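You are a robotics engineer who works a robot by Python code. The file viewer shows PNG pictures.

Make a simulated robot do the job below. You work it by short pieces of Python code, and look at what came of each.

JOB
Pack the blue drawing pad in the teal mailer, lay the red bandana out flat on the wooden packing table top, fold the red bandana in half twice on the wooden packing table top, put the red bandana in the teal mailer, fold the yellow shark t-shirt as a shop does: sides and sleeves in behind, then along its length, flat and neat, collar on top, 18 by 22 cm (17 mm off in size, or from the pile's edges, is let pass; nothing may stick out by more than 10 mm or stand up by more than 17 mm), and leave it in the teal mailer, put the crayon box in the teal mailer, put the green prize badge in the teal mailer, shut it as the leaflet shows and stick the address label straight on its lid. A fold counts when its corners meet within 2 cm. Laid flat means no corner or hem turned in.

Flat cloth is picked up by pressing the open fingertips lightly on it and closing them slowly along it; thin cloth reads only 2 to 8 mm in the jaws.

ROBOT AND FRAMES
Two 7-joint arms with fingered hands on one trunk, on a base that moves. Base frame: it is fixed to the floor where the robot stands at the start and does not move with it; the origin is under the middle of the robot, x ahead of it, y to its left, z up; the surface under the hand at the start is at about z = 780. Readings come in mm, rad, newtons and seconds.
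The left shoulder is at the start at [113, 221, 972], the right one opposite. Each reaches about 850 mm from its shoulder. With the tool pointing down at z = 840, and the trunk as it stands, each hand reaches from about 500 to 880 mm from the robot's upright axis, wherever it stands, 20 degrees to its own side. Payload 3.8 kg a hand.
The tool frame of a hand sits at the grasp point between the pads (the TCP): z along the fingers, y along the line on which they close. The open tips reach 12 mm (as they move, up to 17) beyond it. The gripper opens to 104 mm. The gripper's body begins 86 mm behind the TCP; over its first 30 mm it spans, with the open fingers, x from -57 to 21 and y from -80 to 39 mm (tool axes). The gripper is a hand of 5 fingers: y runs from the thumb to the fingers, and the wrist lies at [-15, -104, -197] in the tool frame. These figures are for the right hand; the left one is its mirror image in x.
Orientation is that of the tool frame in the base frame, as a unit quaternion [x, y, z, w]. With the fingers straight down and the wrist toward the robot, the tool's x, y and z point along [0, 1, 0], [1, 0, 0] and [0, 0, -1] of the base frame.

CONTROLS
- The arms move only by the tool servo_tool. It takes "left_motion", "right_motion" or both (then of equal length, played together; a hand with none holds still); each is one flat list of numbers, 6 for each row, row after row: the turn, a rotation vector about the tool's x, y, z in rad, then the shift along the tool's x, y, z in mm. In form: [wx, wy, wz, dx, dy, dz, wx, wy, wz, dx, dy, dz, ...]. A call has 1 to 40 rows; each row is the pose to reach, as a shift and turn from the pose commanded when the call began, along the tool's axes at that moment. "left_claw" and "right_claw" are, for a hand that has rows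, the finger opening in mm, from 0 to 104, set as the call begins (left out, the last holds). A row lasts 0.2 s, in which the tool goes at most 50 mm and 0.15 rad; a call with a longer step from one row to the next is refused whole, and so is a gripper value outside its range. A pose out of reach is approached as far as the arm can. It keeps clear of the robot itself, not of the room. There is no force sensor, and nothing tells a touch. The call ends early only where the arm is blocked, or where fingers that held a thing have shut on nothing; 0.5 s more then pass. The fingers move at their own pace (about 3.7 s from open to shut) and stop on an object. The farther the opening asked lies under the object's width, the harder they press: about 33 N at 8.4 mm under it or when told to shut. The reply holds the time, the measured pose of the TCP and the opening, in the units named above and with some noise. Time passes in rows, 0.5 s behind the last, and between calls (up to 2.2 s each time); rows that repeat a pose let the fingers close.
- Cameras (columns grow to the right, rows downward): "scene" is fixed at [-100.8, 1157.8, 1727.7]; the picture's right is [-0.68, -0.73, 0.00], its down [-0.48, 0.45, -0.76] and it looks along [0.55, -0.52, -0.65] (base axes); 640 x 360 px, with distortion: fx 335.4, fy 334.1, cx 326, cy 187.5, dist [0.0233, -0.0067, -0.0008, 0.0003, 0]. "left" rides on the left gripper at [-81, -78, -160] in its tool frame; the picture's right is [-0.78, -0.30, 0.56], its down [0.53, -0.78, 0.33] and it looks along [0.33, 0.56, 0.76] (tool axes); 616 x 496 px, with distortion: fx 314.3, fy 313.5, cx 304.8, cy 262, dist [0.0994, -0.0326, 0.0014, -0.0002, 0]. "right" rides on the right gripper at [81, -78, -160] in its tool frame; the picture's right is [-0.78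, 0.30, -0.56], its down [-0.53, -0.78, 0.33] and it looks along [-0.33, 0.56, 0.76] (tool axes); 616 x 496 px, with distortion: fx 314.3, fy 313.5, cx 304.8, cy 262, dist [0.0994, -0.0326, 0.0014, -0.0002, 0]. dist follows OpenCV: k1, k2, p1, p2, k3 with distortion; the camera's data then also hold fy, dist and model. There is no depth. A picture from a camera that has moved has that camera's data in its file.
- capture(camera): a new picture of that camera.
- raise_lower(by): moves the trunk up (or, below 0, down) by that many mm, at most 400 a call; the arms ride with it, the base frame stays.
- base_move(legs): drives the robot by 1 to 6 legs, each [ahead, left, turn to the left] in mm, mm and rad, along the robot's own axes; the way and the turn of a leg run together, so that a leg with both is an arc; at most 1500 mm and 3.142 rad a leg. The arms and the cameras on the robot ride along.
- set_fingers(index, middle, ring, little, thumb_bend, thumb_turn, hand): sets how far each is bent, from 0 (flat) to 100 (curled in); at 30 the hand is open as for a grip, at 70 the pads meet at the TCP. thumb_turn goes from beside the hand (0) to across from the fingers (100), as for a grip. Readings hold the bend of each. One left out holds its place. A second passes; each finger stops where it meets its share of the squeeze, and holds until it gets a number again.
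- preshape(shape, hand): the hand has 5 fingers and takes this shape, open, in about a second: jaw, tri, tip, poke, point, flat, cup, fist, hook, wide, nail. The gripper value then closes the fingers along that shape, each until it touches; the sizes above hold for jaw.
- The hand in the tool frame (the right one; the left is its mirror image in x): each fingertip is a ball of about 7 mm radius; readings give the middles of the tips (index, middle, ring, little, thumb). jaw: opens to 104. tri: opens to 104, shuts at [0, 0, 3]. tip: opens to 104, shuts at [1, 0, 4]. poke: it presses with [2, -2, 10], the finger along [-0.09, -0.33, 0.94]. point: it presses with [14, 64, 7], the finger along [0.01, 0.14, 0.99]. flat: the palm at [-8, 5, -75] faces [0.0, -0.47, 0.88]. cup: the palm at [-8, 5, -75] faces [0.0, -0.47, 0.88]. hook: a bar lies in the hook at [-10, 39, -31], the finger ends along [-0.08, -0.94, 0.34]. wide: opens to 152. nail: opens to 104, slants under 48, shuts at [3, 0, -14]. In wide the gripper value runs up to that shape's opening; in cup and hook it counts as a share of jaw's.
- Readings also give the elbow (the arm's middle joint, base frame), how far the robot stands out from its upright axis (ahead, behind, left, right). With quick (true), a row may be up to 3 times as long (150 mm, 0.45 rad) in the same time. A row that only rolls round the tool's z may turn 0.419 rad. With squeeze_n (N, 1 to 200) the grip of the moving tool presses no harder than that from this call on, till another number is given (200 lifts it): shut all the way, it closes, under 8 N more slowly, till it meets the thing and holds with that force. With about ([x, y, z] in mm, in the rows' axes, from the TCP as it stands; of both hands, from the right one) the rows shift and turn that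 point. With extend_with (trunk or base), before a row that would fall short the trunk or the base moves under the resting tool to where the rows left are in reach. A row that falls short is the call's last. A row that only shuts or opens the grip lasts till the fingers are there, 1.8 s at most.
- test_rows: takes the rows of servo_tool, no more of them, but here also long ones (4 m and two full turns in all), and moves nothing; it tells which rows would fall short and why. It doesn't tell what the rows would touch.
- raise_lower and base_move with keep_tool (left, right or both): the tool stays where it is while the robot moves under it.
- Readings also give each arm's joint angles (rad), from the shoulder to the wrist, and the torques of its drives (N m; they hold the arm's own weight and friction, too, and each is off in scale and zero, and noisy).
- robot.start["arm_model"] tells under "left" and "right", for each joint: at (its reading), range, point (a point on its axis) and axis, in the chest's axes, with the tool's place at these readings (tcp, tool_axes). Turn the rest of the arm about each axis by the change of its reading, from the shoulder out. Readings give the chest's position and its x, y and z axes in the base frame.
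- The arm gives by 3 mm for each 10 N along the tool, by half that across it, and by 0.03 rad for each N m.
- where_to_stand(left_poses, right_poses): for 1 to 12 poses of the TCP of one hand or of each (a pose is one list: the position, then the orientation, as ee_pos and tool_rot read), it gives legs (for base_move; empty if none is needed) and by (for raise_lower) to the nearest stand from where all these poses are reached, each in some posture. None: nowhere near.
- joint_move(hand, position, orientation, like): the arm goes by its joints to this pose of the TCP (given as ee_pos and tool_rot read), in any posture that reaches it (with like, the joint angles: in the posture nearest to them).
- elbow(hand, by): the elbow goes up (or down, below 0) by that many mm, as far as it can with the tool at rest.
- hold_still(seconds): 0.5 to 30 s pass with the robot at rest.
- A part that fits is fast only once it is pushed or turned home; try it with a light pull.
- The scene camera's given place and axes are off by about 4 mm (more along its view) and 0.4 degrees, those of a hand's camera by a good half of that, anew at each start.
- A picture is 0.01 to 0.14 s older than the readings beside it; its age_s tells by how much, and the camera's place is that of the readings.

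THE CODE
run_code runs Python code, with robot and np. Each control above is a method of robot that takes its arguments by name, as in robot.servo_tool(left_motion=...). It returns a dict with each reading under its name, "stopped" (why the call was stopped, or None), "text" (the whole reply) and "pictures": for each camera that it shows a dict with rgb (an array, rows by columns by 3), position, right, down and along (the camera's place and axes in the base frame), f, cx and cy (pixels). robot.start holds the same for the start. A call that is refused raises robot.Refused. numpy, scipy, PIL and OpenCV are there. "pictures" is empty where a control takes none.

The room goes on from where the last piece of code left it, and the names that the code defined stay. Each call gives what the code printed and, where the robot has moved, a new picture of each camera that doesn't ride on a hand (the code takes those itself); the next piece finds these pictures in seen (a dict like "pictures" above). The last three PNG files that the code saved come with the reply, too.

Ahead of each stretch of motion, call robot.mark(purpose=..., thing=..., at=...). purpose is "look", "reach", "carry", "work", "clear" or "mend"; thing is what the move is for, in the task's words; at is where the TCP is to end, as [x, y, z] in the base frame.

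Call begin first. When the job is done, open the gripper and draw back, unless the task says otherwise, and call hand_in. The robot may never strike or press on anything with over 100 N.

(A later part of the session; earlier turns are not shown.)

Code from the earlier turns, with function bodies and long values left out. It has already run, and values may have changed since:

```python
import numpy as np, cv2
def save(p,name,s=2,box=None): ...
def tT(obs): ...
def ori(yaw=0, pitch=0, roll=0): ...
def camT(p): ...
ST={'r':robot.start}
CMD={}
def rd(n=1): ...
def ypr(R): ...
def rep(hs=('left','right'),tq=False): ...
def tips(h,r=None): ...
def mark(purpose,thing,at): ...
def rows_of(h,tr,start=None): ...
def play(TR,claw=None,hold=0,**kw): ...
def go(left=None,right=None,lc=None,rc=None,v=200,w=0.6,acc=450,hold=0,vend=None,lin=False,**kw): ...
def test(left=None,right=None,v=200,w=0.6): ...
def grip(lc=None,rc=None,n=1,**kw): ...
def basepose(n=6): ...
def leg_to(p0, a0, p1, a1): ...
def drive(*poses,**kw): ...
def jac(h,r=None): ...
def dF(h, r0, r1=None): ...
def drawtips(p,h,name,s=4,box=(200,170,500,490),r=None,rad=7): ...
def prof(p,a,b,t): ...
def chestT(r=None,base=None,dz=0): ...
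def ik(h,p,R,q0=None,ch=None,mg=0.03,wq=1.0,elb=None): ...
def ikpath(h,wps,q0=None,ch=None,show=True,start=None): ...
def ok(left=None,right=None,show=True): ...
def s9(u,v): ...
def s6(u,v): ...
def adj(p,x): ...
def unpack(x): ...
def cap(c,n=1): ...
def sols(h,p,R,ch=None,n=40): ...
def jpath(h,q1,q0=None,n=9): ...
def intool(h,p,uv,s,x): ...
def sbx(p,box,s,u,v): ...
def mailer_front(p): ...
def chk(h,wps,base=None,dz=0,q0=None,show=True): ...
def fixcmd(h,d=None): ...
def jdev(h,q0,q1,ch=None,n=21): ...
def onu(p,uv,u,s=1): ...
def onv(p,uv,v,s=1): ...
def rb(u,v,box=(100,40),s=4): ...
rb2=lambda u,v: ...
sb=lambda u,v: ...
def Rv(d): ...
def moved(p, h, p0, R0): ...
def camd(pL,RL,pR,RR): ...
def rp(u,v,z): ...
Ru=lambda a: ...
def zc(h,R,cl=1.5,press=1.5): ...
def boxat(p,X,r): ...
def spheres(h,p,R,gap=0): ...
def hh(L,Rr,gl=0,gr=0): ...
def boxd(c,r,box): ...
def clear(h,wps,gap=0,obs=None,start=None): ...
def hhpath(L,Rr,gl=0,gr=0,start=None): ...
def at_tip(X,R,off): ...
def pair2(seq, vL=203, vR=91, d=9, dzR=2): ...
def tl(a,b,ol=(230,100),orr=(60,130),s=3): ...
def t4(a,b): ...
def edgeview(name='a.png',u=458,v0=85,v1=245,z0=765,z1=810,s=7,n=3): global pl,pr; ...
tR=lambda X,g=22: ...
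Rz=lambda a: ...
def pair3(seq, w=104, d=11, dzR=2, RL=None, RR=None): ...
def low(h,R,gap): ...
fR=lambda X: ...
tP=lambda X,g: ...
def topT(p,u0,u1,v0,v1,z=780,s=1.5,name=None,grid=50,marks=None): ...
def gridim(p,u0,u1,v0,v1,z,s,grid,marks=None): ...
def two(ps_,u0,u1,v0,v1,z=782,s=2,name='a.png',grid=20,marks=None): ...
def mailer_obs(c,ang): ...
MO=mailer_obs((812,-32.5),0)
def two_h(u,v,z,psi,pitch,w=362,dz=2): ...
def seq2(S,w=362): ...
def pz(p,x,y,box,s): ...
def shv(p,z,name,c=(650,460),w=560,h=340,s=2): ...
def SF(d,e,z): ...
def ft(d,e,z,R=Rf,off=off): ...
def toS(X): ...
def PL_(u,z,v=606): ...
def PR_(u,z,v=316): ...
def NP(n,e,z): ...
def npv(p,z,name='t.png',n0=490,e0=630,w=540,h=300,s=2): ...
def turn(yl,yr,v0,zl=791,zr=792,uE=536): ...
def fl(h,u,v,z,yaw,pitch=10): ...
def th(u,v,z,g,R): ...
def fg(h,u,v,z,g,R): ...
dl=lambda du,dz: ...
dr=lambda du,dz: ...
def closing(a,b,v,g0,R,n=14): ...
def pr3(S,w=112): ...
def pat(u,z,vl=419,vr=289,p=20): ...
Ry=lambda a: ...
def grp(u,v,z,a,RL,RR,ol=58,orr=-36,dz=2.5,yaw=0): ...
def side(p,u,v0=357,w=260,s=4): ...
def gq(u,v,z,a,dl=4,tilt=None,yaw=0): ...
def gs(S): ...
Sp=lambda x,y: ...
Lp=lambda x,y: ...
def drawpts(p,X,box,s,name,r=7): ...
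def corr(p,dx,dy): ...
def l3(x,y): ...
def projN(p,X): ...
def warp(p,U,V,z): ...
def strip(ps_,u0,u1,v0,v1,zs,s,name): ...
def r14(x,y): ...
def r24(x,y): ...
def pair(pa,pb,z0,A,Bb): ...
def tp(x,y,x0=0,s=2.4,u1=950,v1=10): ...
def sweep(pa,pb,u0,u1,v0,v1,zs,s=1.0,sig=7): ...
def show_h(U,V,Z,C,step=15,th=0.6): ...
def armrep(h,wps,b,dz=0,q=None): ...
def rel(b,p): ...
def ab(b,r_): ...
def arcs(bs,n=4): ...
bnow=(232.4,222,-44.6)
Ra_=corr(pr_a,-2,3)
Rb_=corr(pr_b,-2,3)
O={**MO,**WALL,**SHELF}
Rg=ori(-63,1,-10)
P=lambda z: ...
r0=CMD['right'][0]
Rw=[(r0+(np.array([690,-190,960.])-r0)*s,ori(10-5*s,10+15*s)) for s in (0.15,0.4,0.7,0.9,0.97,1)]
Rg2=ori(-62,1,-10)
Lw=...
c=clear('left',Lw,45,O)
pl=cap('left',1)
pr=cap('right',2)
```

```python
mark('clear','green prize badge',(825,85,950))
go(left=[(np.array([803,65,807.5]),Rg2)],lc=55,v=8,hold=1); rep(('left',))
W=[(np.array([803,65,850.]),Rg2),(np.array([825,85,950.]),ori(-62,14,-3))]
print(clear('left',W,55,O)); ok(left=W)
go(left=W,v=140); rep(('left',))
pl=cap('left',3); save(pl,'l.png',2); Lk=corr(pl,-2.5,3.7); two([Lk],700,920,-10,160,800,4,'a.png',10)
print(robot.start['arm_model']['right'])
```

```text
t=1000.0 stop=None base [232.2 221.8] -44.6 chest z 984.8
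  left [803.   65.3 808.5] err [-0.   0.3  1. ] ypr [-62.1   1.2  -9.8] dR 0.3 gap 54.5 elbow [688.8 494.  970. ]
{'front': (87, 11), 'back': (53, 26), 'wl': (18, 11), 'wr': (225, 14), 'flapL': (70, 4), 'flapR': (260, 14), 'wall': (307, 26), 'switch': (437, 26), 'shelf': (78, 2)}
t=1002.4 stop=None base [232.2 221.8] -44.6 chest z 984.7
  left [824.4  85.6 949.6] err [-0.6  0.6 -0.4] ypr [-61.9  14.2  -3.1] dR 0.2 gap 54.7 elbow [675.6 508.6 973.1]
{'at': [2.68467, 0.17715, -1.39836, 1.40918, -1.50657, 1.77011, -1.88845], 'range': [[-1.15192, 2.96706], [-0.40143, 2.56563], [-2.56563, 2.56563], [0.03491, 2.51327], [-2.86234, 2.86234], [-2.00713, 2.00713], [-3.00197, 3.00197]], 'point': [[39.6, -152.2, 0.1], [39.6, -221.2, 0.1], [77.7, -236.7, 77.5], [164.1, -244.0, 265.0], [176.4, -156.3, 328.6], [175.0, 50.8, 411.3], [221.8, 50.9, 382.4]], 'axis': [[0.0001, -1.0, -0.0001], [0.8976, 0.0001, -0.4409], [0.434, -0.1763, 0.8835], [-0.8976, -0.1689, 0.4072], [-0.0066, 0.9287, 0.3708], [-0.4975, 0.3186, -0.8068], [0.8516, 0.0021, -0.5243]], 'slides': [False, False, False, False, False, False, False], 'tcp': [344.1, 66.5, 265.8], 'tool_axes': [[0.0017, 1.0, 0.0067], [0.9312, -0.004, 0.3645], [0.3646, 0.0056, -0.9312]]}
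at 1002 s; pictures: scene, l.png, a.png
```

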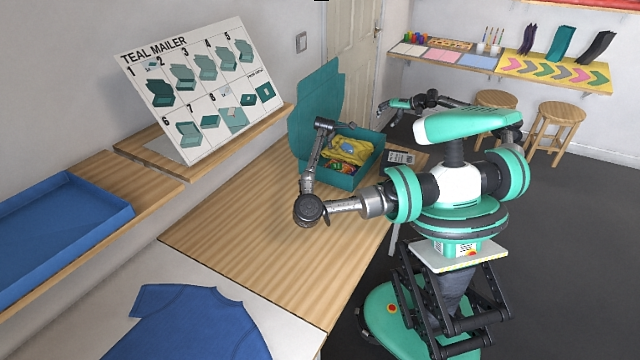

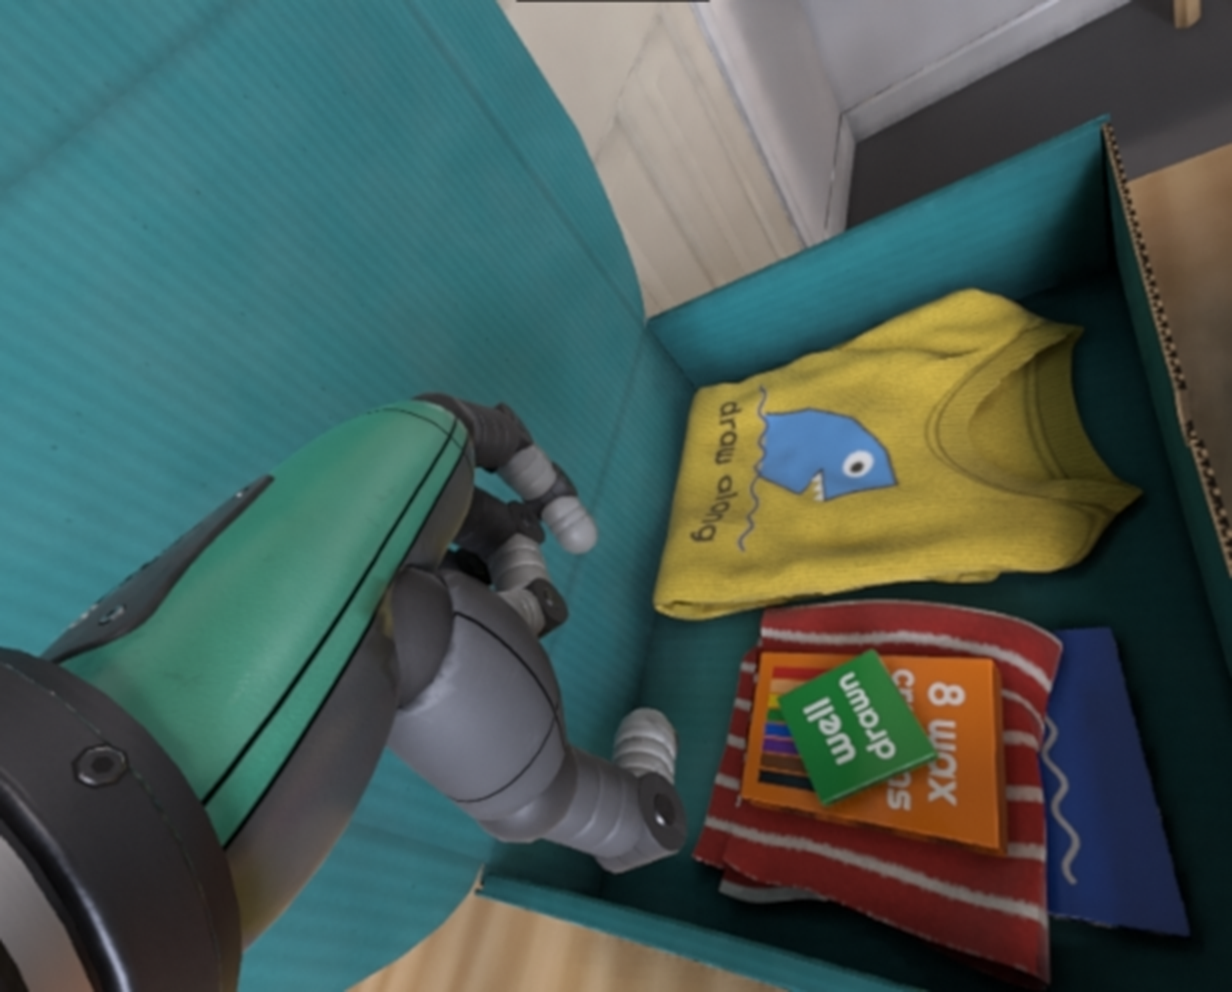

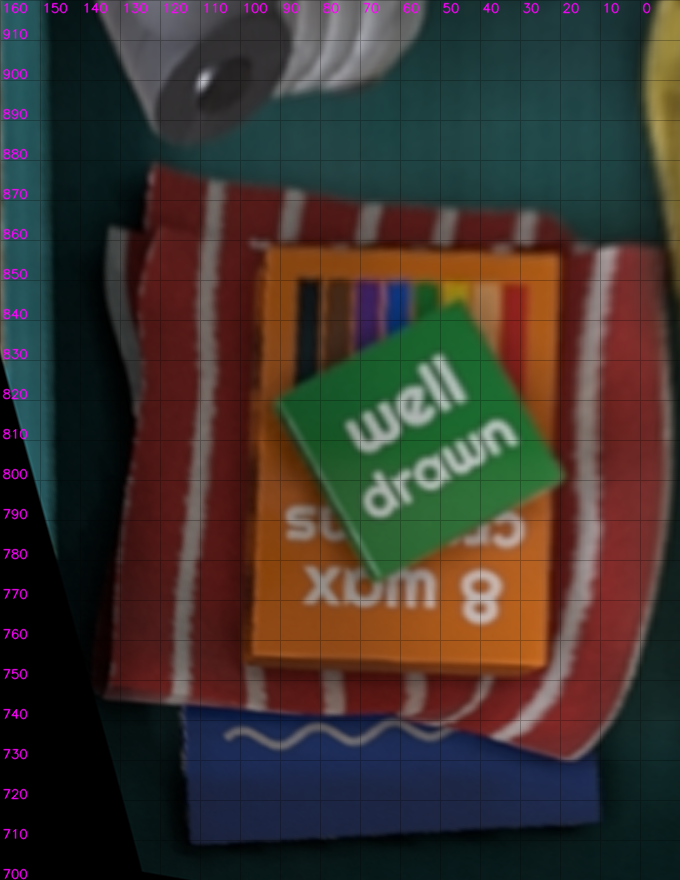

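```python
def RS(h,th_,tilt=0):
    t=np.radians(th_); s=1 if h=='right' else -1
    z=np.array([np.sin(t),s*np.cos(t),0]); y=np.array([np.cos(t),-s*np.sin(t),0])
    a=np.radians(tilt); z=z*np.cos(a)-np.array([0,0,1.])*np.sin(a)
    return np.c_[np.cross(y,z),y,z]
CR={'right':np.array([950.,-213]),'left':np.array([948.,148])}
def fp(h,th_,r,z,n=0):
    t=np.radians(th_); s=1 if h=='right' else -1
    d=np.array([-np.sin(t),-s*np.cos(t)]); nn=np.array([np.cos(t),-s*np.sin(t)])
    return np.r_[CR[h]+r*d+n*nn,z]
for b in [(40,-33,0),(90,-33,0),(140,-33,0)]:
  for tilt in (0,30):
    for h in ('right','left'):
        q=None; o=[]
        for tf,thh in [(0,25),(45,50),(90,80),(125,80)]:
            q,e,E=ik(h,fp(h,tf,52,1040),RS(h,thh,tilt),q,chestT(base=b),mg=0.04); o.append((round(e),np.round(q[3:],1).tolist(),int(E[2])))
        print(b,tilt,h,o)
for b in [(200,100,-15),(190,60,-8),(170,20,0)]:
    armrep('right',[(np.array([857,113,800.]),ori(0,-9,r_)) for r_ in (-10,10)],b)
print(np.round(ori(0,0,10),2))
```

```text
(40, -33, 0) 0 right [(11, [0.2, 2.1, -0.7, 0.3], 995), (76, [0.1, 1.8, -0.2, 0.6], 1012), (72, [0.1, 2.2, 0.8, -0.2], 1015), (57, [0.1, 2.2, 0.9, -0.2], 1015)]
(40, -33, 0) 0 left [(9, [0.2, 2.4, -0.6, 0.2], 995), (78, [0.1, 2.3, -0.2, 0.6], 1005), (74, [0.1, 2.8, 0.9, -0.2], 1008), (59, [0.1, 2.8, 0.9, -0.2], 1007)]
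(40, -33, 0) 30 right [(28, [0.2, 1.4, -0.8, 0.6], 1037), (41, [0.1, 1.0, -0.8, 1.2], 1064), (35, [0.1, 0.5, -1.1, 2.1], 1055), (22, [0.1, 0.5, -1.1, 2.2], 1052)]
(40, -33, 0) 30 left [(27, [0.2, 2.1, -0.8, 0.5], 1038), (43, [0.1, 1.9, -0.8, 1.2], 1050), (37, [0.1, 1.5, -1.1, 2.2], 1040), (23, [0.1, 1.5, -1.1, 2.2], 1036)]
(90, -33, 0) 0 right [(0, [0.9, 2.0, -0.5, 0.7], 939), (0, [1.5, 0.3, -0.7, 2.0], 841), (0, [1.5, -0.5, -1.3, 2.5], 842), (0, [1.4, -0.6, -1.3, 2.5], 851)]
(90, -33, 0) 0 left [(0, [0.9, 2.3, -0.4, 0.6], 957), (0, [1.5, 0.3, -0.7, 2.2], 863), (0, [1.5, -0.4, -1.3, 2.6], 862), (0, [1.4, -0.5, -1.3, 2.6], 870)]
(90, -33, 0) 30 right [(0, [0.6, 1.7, -0.8, 0.8], 1018), (0, [1.3, 0.9, -1.0, 1.9], 998), (0, [1.3, 0.5, -1.5, 2.4], 1020), (0, [1.2, 0.5, -1.5, 2.5], 1024)]
(90, -33, 0) 30 left [(0, [0.6, 1.9, -0.8, 0.8], 1028), (0, [1.3, 0.9, -0.9, 2.0], 1023), (0, [1.3, 0.7, -1.5, 2.5], 1048), (0, [1.2, 0.6, -1.5, 2.5], 1050)]
(140, -33, 0) 0 right [(0, [1.2, 2.0, -0.3, 1.0], 942), (0, [1.7, 0.3, -0.8, 2.3], 859), (0, [1.7, -0.4, -1.5, 2.5], 853), (0, [1.7, -0.4, -1.5, 2.6], 858)]
(140, -33, 0) 0 left [(0, [1.3, 2.2, -0.3, 0.8], 966), (37, [1.7, 2.8, 0.6, 0.8], 1097), (0, [1.7, 2.8, 1.5, -0.5], 868), (0, [1.7, 2.8, 1.5, -0.5], 872)]
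(140, -33, 0) 30 right [(0, [1.1, 1.5, -0.9, 1.1], 992), (0, [1.6, 0.8, -1.1, 2.0], 985), (0, [1.5, 0.5, -1.7, 2.5], 1008), (0, [1.4, 0.5, -1.7, 2.5], 1012)]
(140, -33, 0) 30 left [(0, [1.1, 1.8, -0.7, 1.1], 1025), (0, [1.6, 0.9, -1.0, 2.1], 1026), (0, [1.5, 0.7, -1.6, 2.6], 1057), (0, [1.5, 0.7, -1.6, 2.6], 1059)]
(200, 100, -15) [(0, [541, -86, 1003], 425, np.float64(0.74)), (0, [547, -165, 987], 367, np.float64(1.03))] [ 2.  -0.1 -1.5  1.   1.3 -1.2  0.9]
(190, 60, -8) [(0, [556, -102, 1004], 412, np.float64(0.75)), (0, [567, -185, 988], 355, np.float64(1.07))] [ 2.  -0.  -1.6  1.1  1.3 -1.2  1. ]
(170, 20, 0) [(0, [562, -108, 1002], 407, np.float64(0.7)), (0, [579, -195, 988], 347, np.float64(1.06))] [ 2.   0.1 -1.6  1.1  1.3 -1.2  1.1]
[[ 0.   1.   0. ]
 [ 1.   0.   0.2]
 [ 0.2  0.  -1. ]]
at 1002 s; pictures: none, as the robot has not moved
```

```python
for b in [(110,-20,0),(120,-20,2),(110,-25,4),(125,-15,0)]:
    armrep('right',[(np.array([857,114,835.]),ori(0,-9,10)),(np.array([862,114,800.]),ori(0,-9,10))],b)
    for h in ('right','left'):
        q=None; o=[]
        for tf,thh in [(0,25),(45,50),(90,80),(125,80)]:
            q,e,E=ik(h,fp(h,tf,52,1040),RS(h,thh,30),q,chestT(base=b),mg=0.04); o.append((round(e),np.round(q[3:],1).tolist()))
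        print('   ',h,o)
bn=np.array([232.2,221.8,-44.6]); rl,rr=rel(bn,CMD['left'][0]),rel(bn,CMD['right'][0]); re_=rel(bn,(675.6,508.6))
for b in arcs([bn,(120,-20,1)],5): print(np.round(b),'L',np.round(ab(b,rl)),'R',np.round(ab(b,rr)),'Lelbow',np.round(ab(b,re_)),'leg',np.round(rel(b,(549,-226))))
```

```text
(110, -20, 0) [(14, [486, -110, 1002], 389, np.float64(0.25)), (15, [488, -110, 985], 386, np.float64(0.25))] [ 2.  -0.4 -1.6  0.2  1.4 -1.1  0.7]
    right [(0, [0.8, 1.6, -0.9, 0.9]), (0, [1.4, 0.8, -1.1, 1.9]), (0, [1.4, 0.4, -1.6, 2.4]), (0, [1.3, 0.4, -1.6, 2.4])]
    left [(0, [0.9, 1.8, -0.7, 1.0]), (0, [1.4, 0.9, -1.0, 2.1]), (0, [1.4, 0.7, -1.5, 2.6]), (0, [1.3, 0.7, -1.5, 2.6])]
(120, -20, 2) [(0, [505, -107, 1003], 388, np.float64(0.28)), (1, [501, -97, 987], 387, np.float64(0.2))] [ 2.  -0.4 -1.5  0.2  1.4 -1.1  0.7]
    right [(0, [1.0, 1.5, -0.9, 1.0]), (0, [1.5, 0.8, -1.1, 1.9]), (0, [1.5, 0.4, -1.7, 2.4]), (0, [1.4, 0.4, -1.7, 2.4])]
    left [(0, [0.9, 1.8, -0.7, 1.0]), (0, [1.4, 0.9, -1.0, 2.1]), (0, [1.4, 0.7, -1.5, 2.6]), (0, [1.3, 0.7, -1.5, 2.6])]
(110, -25, 4) [(2, [497, -97, 1003], 389, np.float64(0.2)), (3, [498, -97, 986], 387, np.float64(0.19))] [ 2.  -0.3 -1.5  0.2  1.4 -1.1  0.7]
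    right [(0, [0.9, 1.5, -0.9, 0.9]), (0, [1.5, 0.8, -1.1, 1.9]), (0, [1.5, 0.4, -1.7, 2.4]), (0, [1.4, 0.4, -1.7, 2.4])]
    left [(0, [0.7, 1.8, -0.8, 0.9]), (0, [1.4, 0.9, -0.9, 2.0]), (0, [1.3, 0.7, -1.5, 2.6]), (0, [1.2, 0.7, -1.5, 2.6])]
(125, -15, 0) [(2, [501, -105, 1003], 388, np.float64(0.26)), (3, [503, -105, 987], 386, np.float64(0.26))] [ 2.  -0.4 -1.6  0.3  1.4 -1.1  0.7]
    right [(0, [0.9, 1.6, -0.9, 0.9]), (0, [1.5, 0.8, -1.1, 1.9]), (0, [1.5, 0.5, -1.6, 2.4]), (0, [1.4, 0.5, -1.6, 2.4])]
    left [(0, [1.0, 1.8, -0.7, 1.1]), (0, [1.5, 0.9, -1.0, 2.1]), (0, [1.4, 0.7, -1.6, 2.6]), (0, [1.4, 0.7, -1.6, 2.6])]
[232. 222. -45.] L [825.  85.] R [ 690. -190.] Lelbow [676. 509.] leg [540. -96.]
[195. 182. -35.] L [802. 141.] R [ 712. -152.] Lelbow [587. 535.] leg [ 525. -127.]
[164. 137. -26.] L [770. 192.] R [ 728. -111.] Lelbow [496. 548.] leg [ 506. -154.]
[141.  87. -17.] L [731. 238.] R [737. -68.] Lelbow [403. 545.] leg [ 482. -178.]
[126.  34.  -8.] L [684. 277.] R [739. -25.] Lelbow [312. 529.] leg [ 455. -198.]
[120. -20.   1.] L [633. 308.] R [735.  19.] Lelbow [225. 497.] leg [ 425. -213.]
at 1002 s; pictures: none, as the robot has not moved
```

```python
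mark('mend','red bandana',(860,114,802))
drive((138,-20,3)); rep()
ST['r']=robot.preshape(shape='tip',hand='right')
bnow=tuple(np.r_[basepose()[0],np.degrees(basepose()[1])]); print(bnow)
Rb=ori(0,-9,10)
W=[(np.array([810,85,915.]),ori(22,6,5)),(np.array([856,112,850.]),Rb)]
print(clear('right',W+[(np.array([862,114,800.]),Rb)],40,MO)); armrep('right',W+[(np.array([862,114,800.]),Rb)],bnow); ok(right=W)
```

```text
t=1005.0 stop=None base [140.8 -14.4] 3.8 chest z 984.7
  left [636.3 331.4 948.7] err [0. 0. 0.] ypr [-13.5  14.1  -3.1] dR 0.0 gap 54.7 elbow [221.  501.4 973. ]
  right [751.9  48.1 959.5] err [0. 0. 0.] ypr [53.2 24.9 -0. ] dR 0.0 gap 59.6 elbow [ 515.  -388.9 1007.9]
(np.float64(140.72611438452066), np.float64(-14.26046037948314), np.float64(3.8432130969189537))
{'front': (87, 9), 'back': (17, 26), 'wl': (15, 12), 'wr': (214, 2), 'flapL': (40, 14), 'flapR': (254, 6)}
(np.float64(140.72611438452066), np.float64(-14.26046037948314), np.float64(3.8432130969189537)) [(0, [552, -275, 1040], 353, np.float64(1.39)), (0, [554, -171, 1012], 363, np.float64(0.76)), (0, [556, -169, 989], 362, np.float64(0.75))] [ 2.  -0.1 -1.6  0.8  1.3 -1.2  1. ]
at 1006 s; pictures: scene
```

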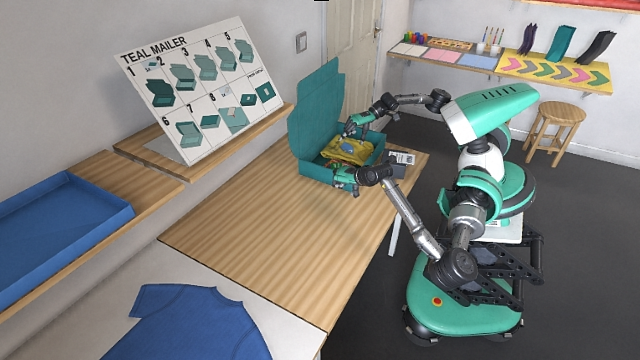

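```python
go(right=W+[(np.array([856,113,825.]),Rb)],rc=38,v=90,squeeze_n=10); rep(('right',))
print(tips('right'))
pr=cap('right',3); Rk=corr(pr,-2,3); save(pr,'r.png',2); print(camT(Rk)['position'])
two([Ra_,Rk],810,910,80,150,795,8,'a.png',10)
drawpts(Rk,tips('right')[[0,4]],(220,200,420,460),4,'b.png',7)
```

```text
t=1009.6 stop=None base [140.8 -14.3] 3.8 chest z 984.3
  right [855.2 112.6 825.3] err [-0.8 -0.4  0.3] ypr [-0.2 -9.   9.9] dR 0.2 gap 37.9 elbow [ 556.9 -175.8  998.1]
[[878.7 114.6 817.8]
 [858.6  95.2 869.6]
 [856.7  77.4 875.3]
 [856.5  65.4 880. ]
 [828.9 112.3 826.3]]
[ 802.9  163.4 1003.8]
[347. 357.] 43
[251. 656.] 49
at 1010 s; pictures: scene, r.png, a.png, b.png
```

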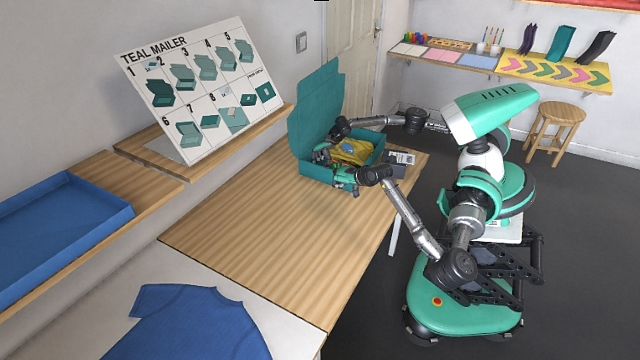

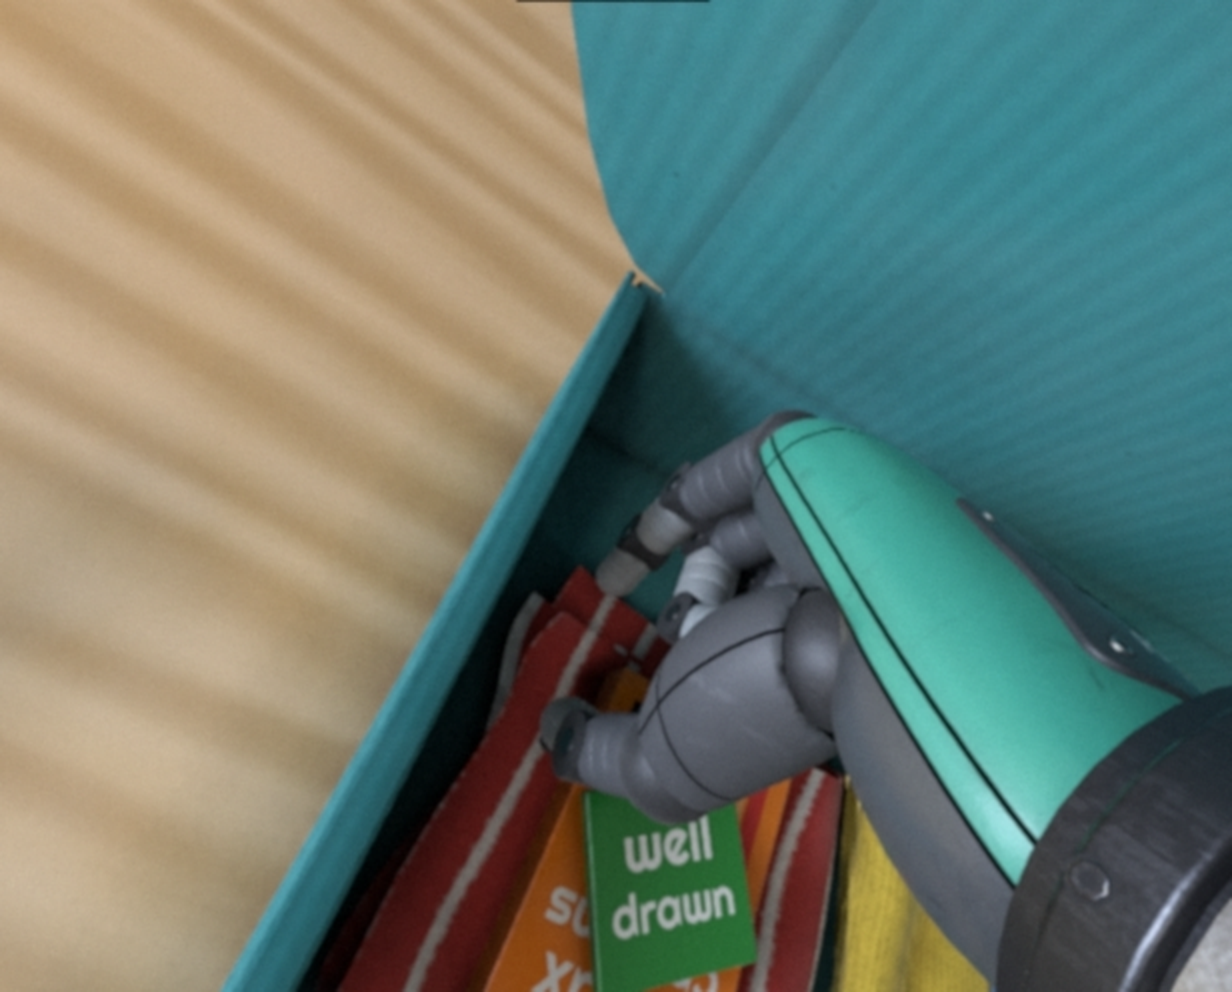

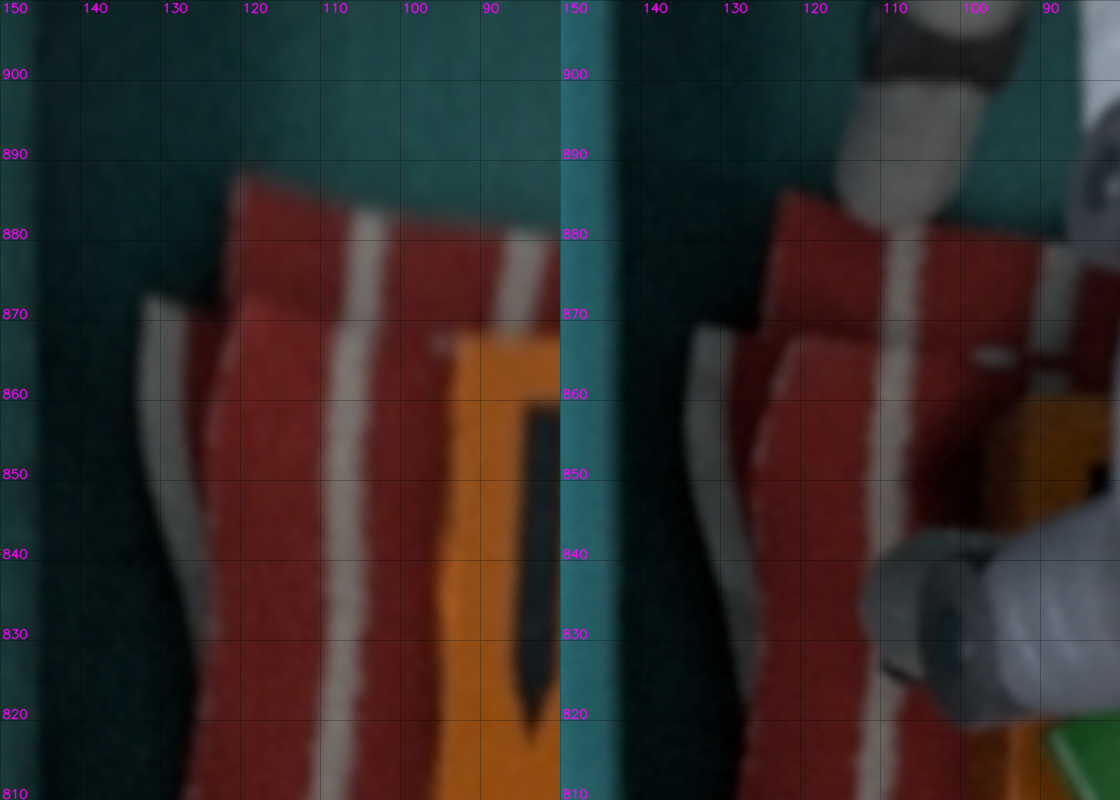

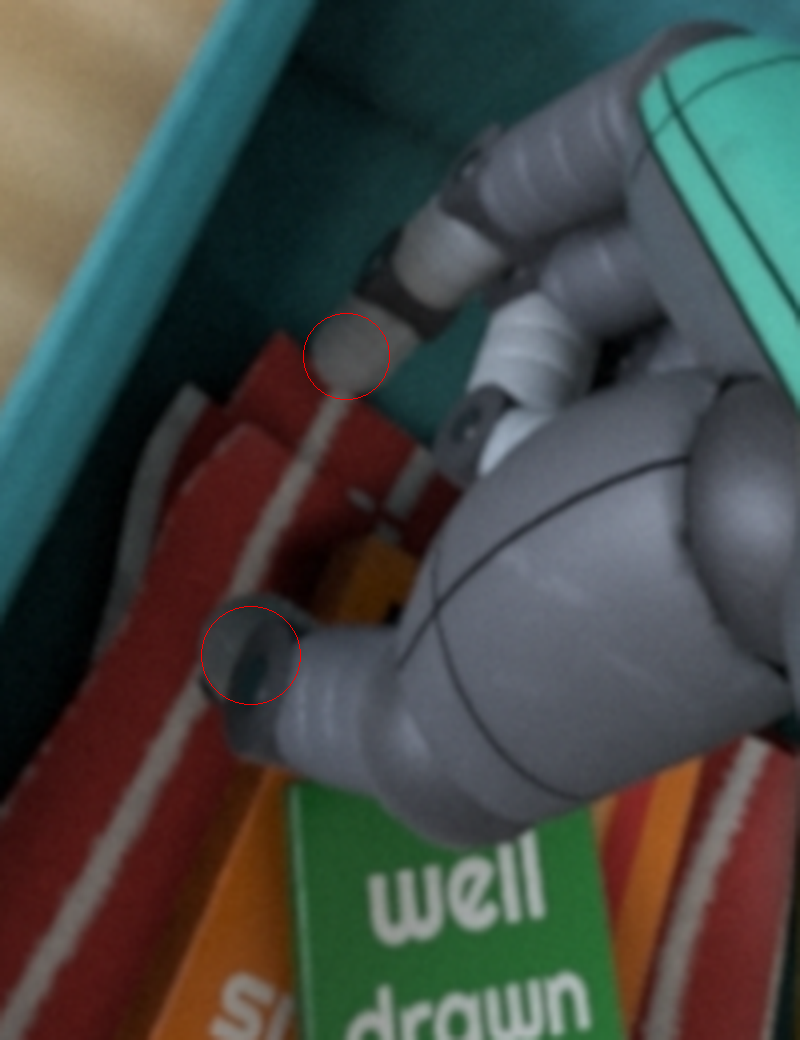

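```python
go(right=[(np.array([854,113.5,801.]),Rb)],v=40); rep(('right',)); print(tips('right')[[0,4]])
pr=cap('right',1); save(pr,'r0.png',4,(220,230,400,430))
go(right=[(np.array([857.5,113.5,801.]),Rb)],rc=21,v=6,hold=1); rep(('right',)); print(tips('right')[[0,4]])
pr=cap('right',1); save(pr,'r.png',4,(220,230,400,430))
```

```text
t=1010.9 stop=None base [140.8 -14.3] 3.8 chest z 984.6
  right [853.5 113.3 802.8] err [-0.5 -0.2  1.8] ypr [-0.2 -8.9 10. ] dR 0.2 gap 38.1 elbow [ 557.7 -180.1  991.2]
[[877.6 115.1 795.8]
 [827.2 113.  803.7]]
t=1012.6 stop=None base [140.8 -14.3] 3.8 chest z 984.6
  right [856.9 113.3 802.9] err [-0.6 -0.2  1.9] ypr [-0.2 -9.   9.9] dR 0.2 gap 23.5 elbow [ 556.9 -175.6  991.1]
[[866.4 114.8 800.5]
 [846.1 113.9 803.7]]
at 1013 s; pictures: scene, r0.png, r.png
```

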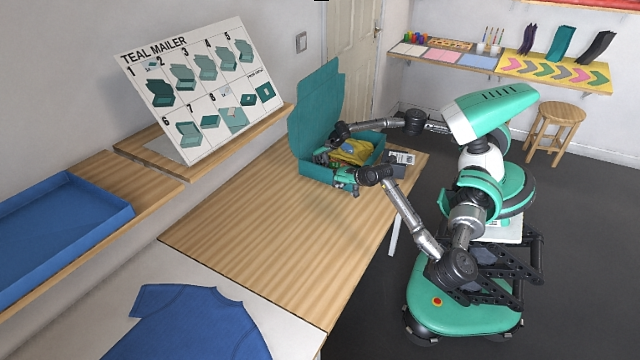

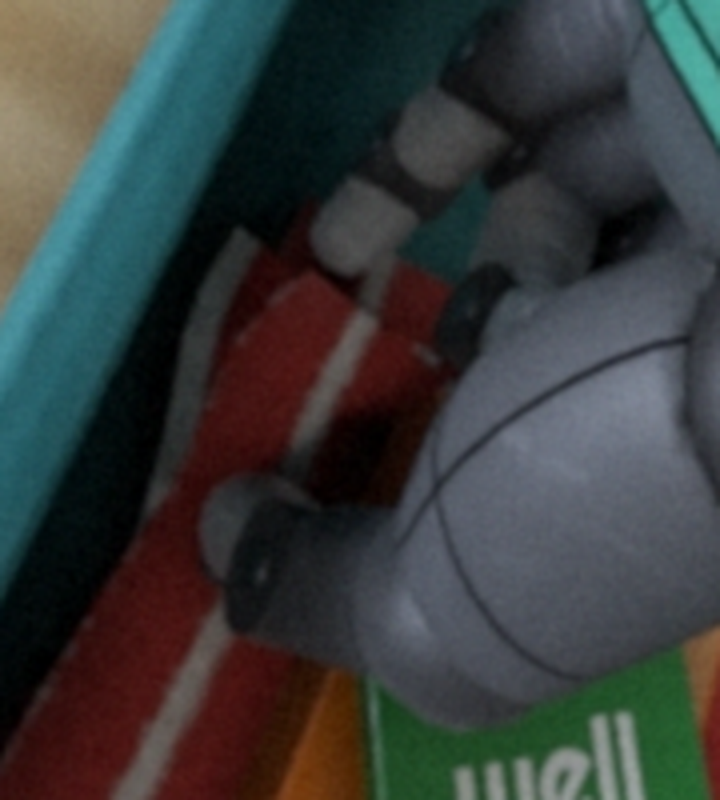

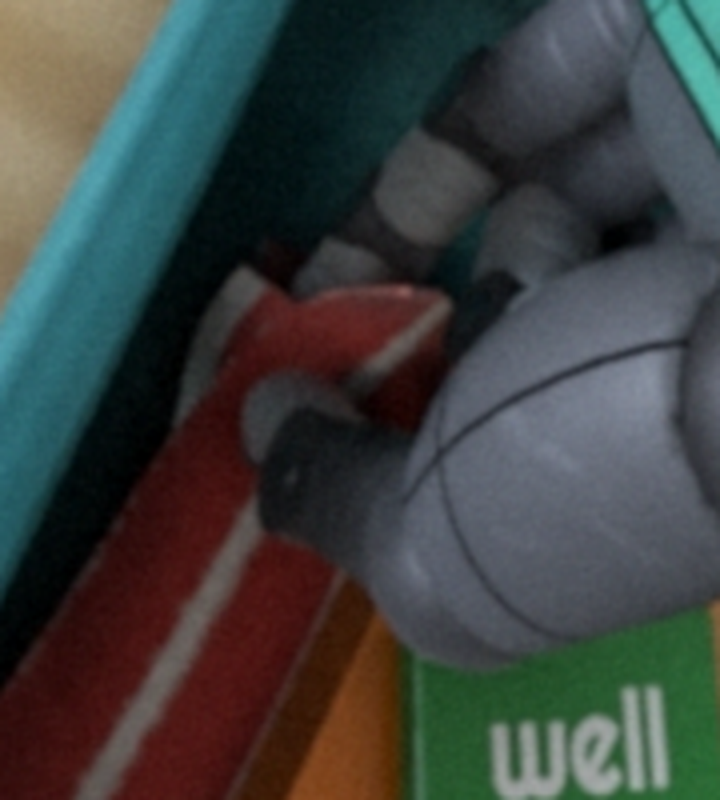

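```python
mark('clear','red bandana',(845,112,850))
go(right=[(np.array([857.5,113.5,808.]),Rb)],v=20)
go(right=[(np.array([858,113.5,816.]),Rb),(np.array([856,113,835.]),Rb)],rc=55,v=20); rep(('right',))
pr=cap('right',3); Rk2=corr(pr,-2,3); save(pr,'r.png',2)
two([Rk,Rk2],810,910,80,150,803,8,'a.png',10)
```

```text
t=1016.2 stop=None base [140.8 -14.3] 3.8 chest z 984.5
  right [855.9 112.1 835.7] err [-0.1 -0.9  0.7] ypr [-0.2 -9.   9.9] dR 0.2 gap 53.6 elbow [ 555.5 -174.1 1005. ]
at 1016 s; pictures: scene, r.png, a.png
```

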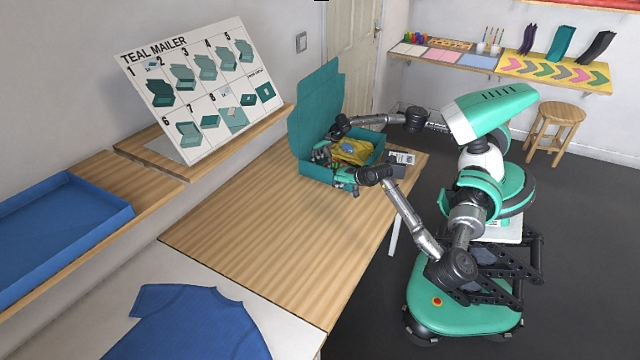

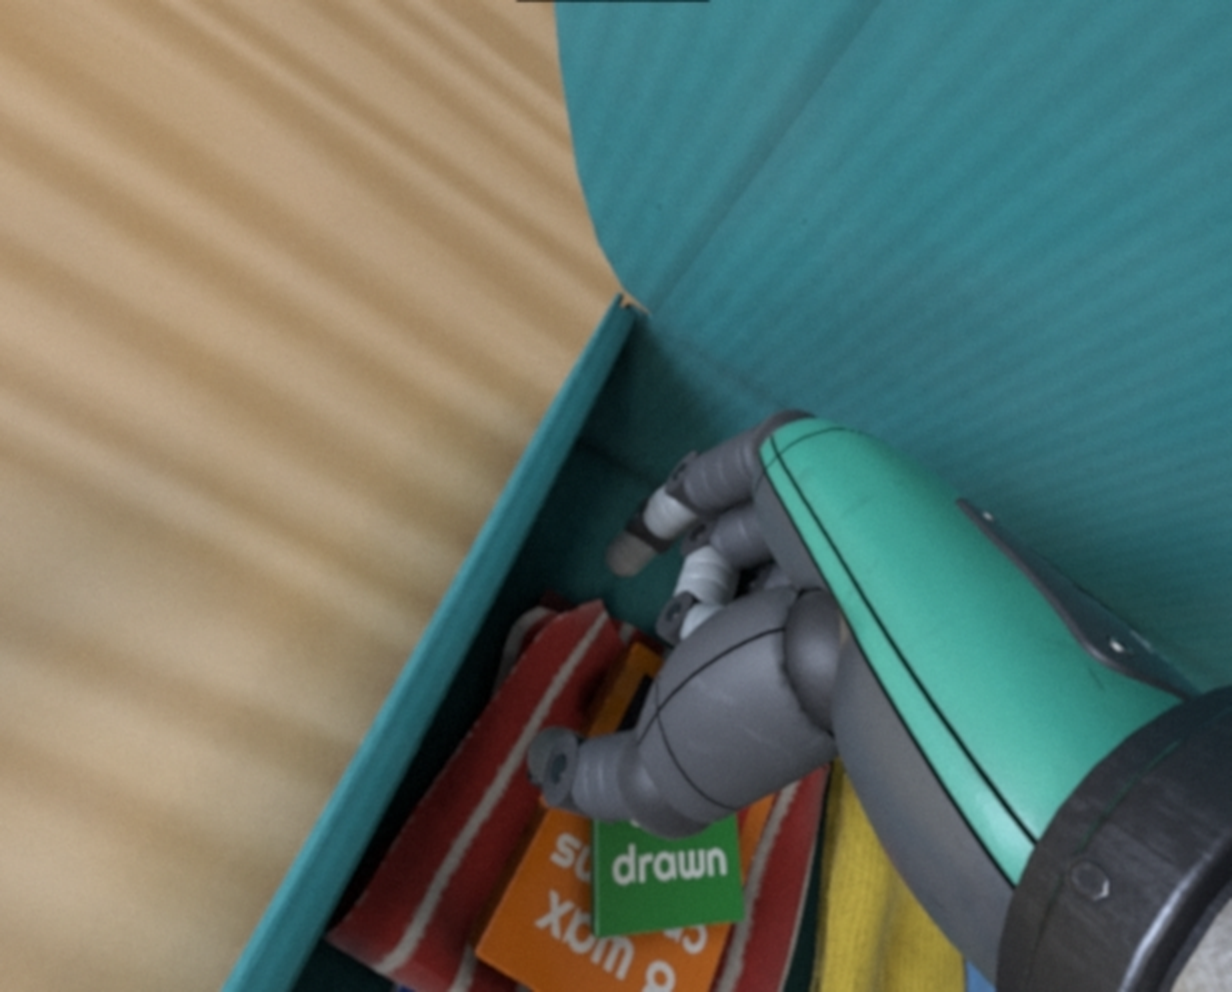

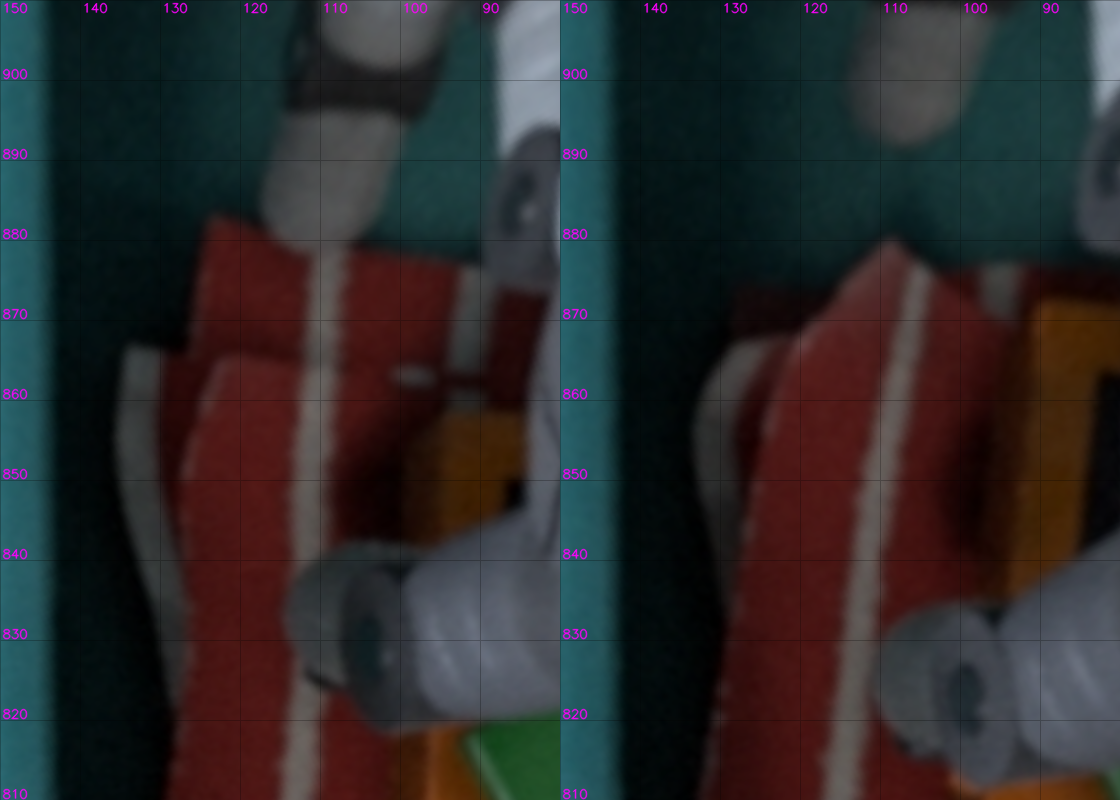

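```python
Rb2=ori(0,4,10)
mark('mend','red bandana',(880,116,803))
go(right=[(np.array([858,113,842.]),Rb2)],rc=30,v=30,w=0.4,hold=1); rep(('right',)); t=tips('right'); off=t[4]-CMD['right'][0]; print(t[[0,4]],off)
pr=cap('right',2); Rk3=corr(pr,-2,3); two([Rk2,Rk3],810,910,80,150,803,8,'a.png',10); print(camT(Rk2)['position'],camT(Rk3)['position'])
```

```text
t=1017.5 stop=None base [140.8 -14.3] 3.8 chest z 983.5
  right [857.7 112.5 843.5] err [-0.3 -0.5  1.5] ypr [-0.   4.   9.9] dR 0.1 gap 29.1 elbow [ 559.4 -211.1 1015.9]
[[878.6 112.  840.7]
 [835.7 113.5 839. ]] [-22.3   0.5  -3. ]
[ 803.7  163.  1014.1] [ 768.7  166.2 1005.7]
at 1018 s; pictures: scene, a.png
```

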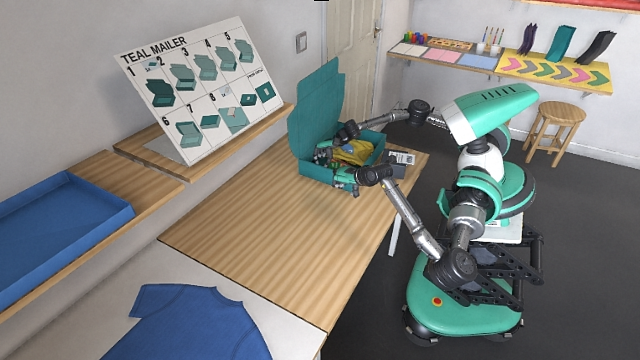

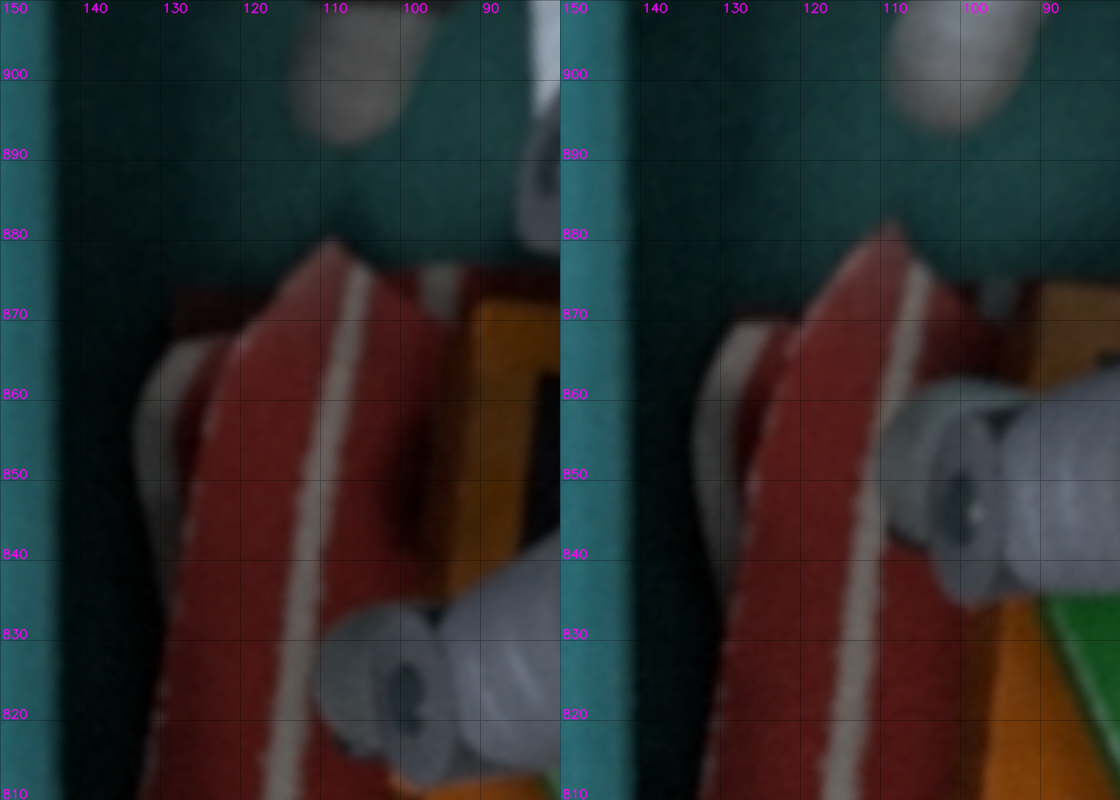

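```python
Rb3=ori(0,14,10); toff=np.array([0,-22.3,1.5])
tp_=lambda u,v,z:(np.array([u,v,z])-Rb3@toff,Rb3)
W=[tp_(850,116,828),tp_(863,118,812),tp_(867,118,800)]
print(clear('right',W,30,MO)); ok(right=W)
go(right=W,v=35,w=0.35,hold=2); rep(('right',)); print(tips('right')[[0,4]])
mark('clear','red bandana',(820,100,900))
go(right=[tp_(867,118,825),(np.array([850,108,865.]),ori(0,4,10))],v=70)
pr=cap('right',3); Rk2=corr(pr,-2,3); save(pr,'r.png',2)
go(right=[(np.array([790,60,930.]),ori(5,12,4))],v=140)
pr=cap('right',3); Rk3=corr(pr,-2,3); two([Rk2,Rk3],810,910,80,150,798,8,'a.png',10); print(camT(Rk2)['position'],camT(Rk3)['position']); save(pr,'r2.png',2)
```

```text
{'front': (69, 2), 'back': (18, 22), 'wl': (14, 12), 'wr': (250, 6), 'flapL': (36, 14), 'flapR': (264, 4)}
t=1019.6 stop=None base [140.8 -14.3] 3.8 chest z 983.6
  right [887.2 115.9 809.1] err [-1.  -0.9  2.4] ypr [ 0.1 13.6 10.1] dR 0.4 gap 29.3 elbow [ 561.4 -204.4  994.9]
[[910.  116.5 809.9]
 [866.3 117.5 801. ]]
[ 760.3  160.1 1028.1] [ 674.8  120.  1073.2]
at 1023 s; pictures: scene, r.png, a.png, r2.png
```

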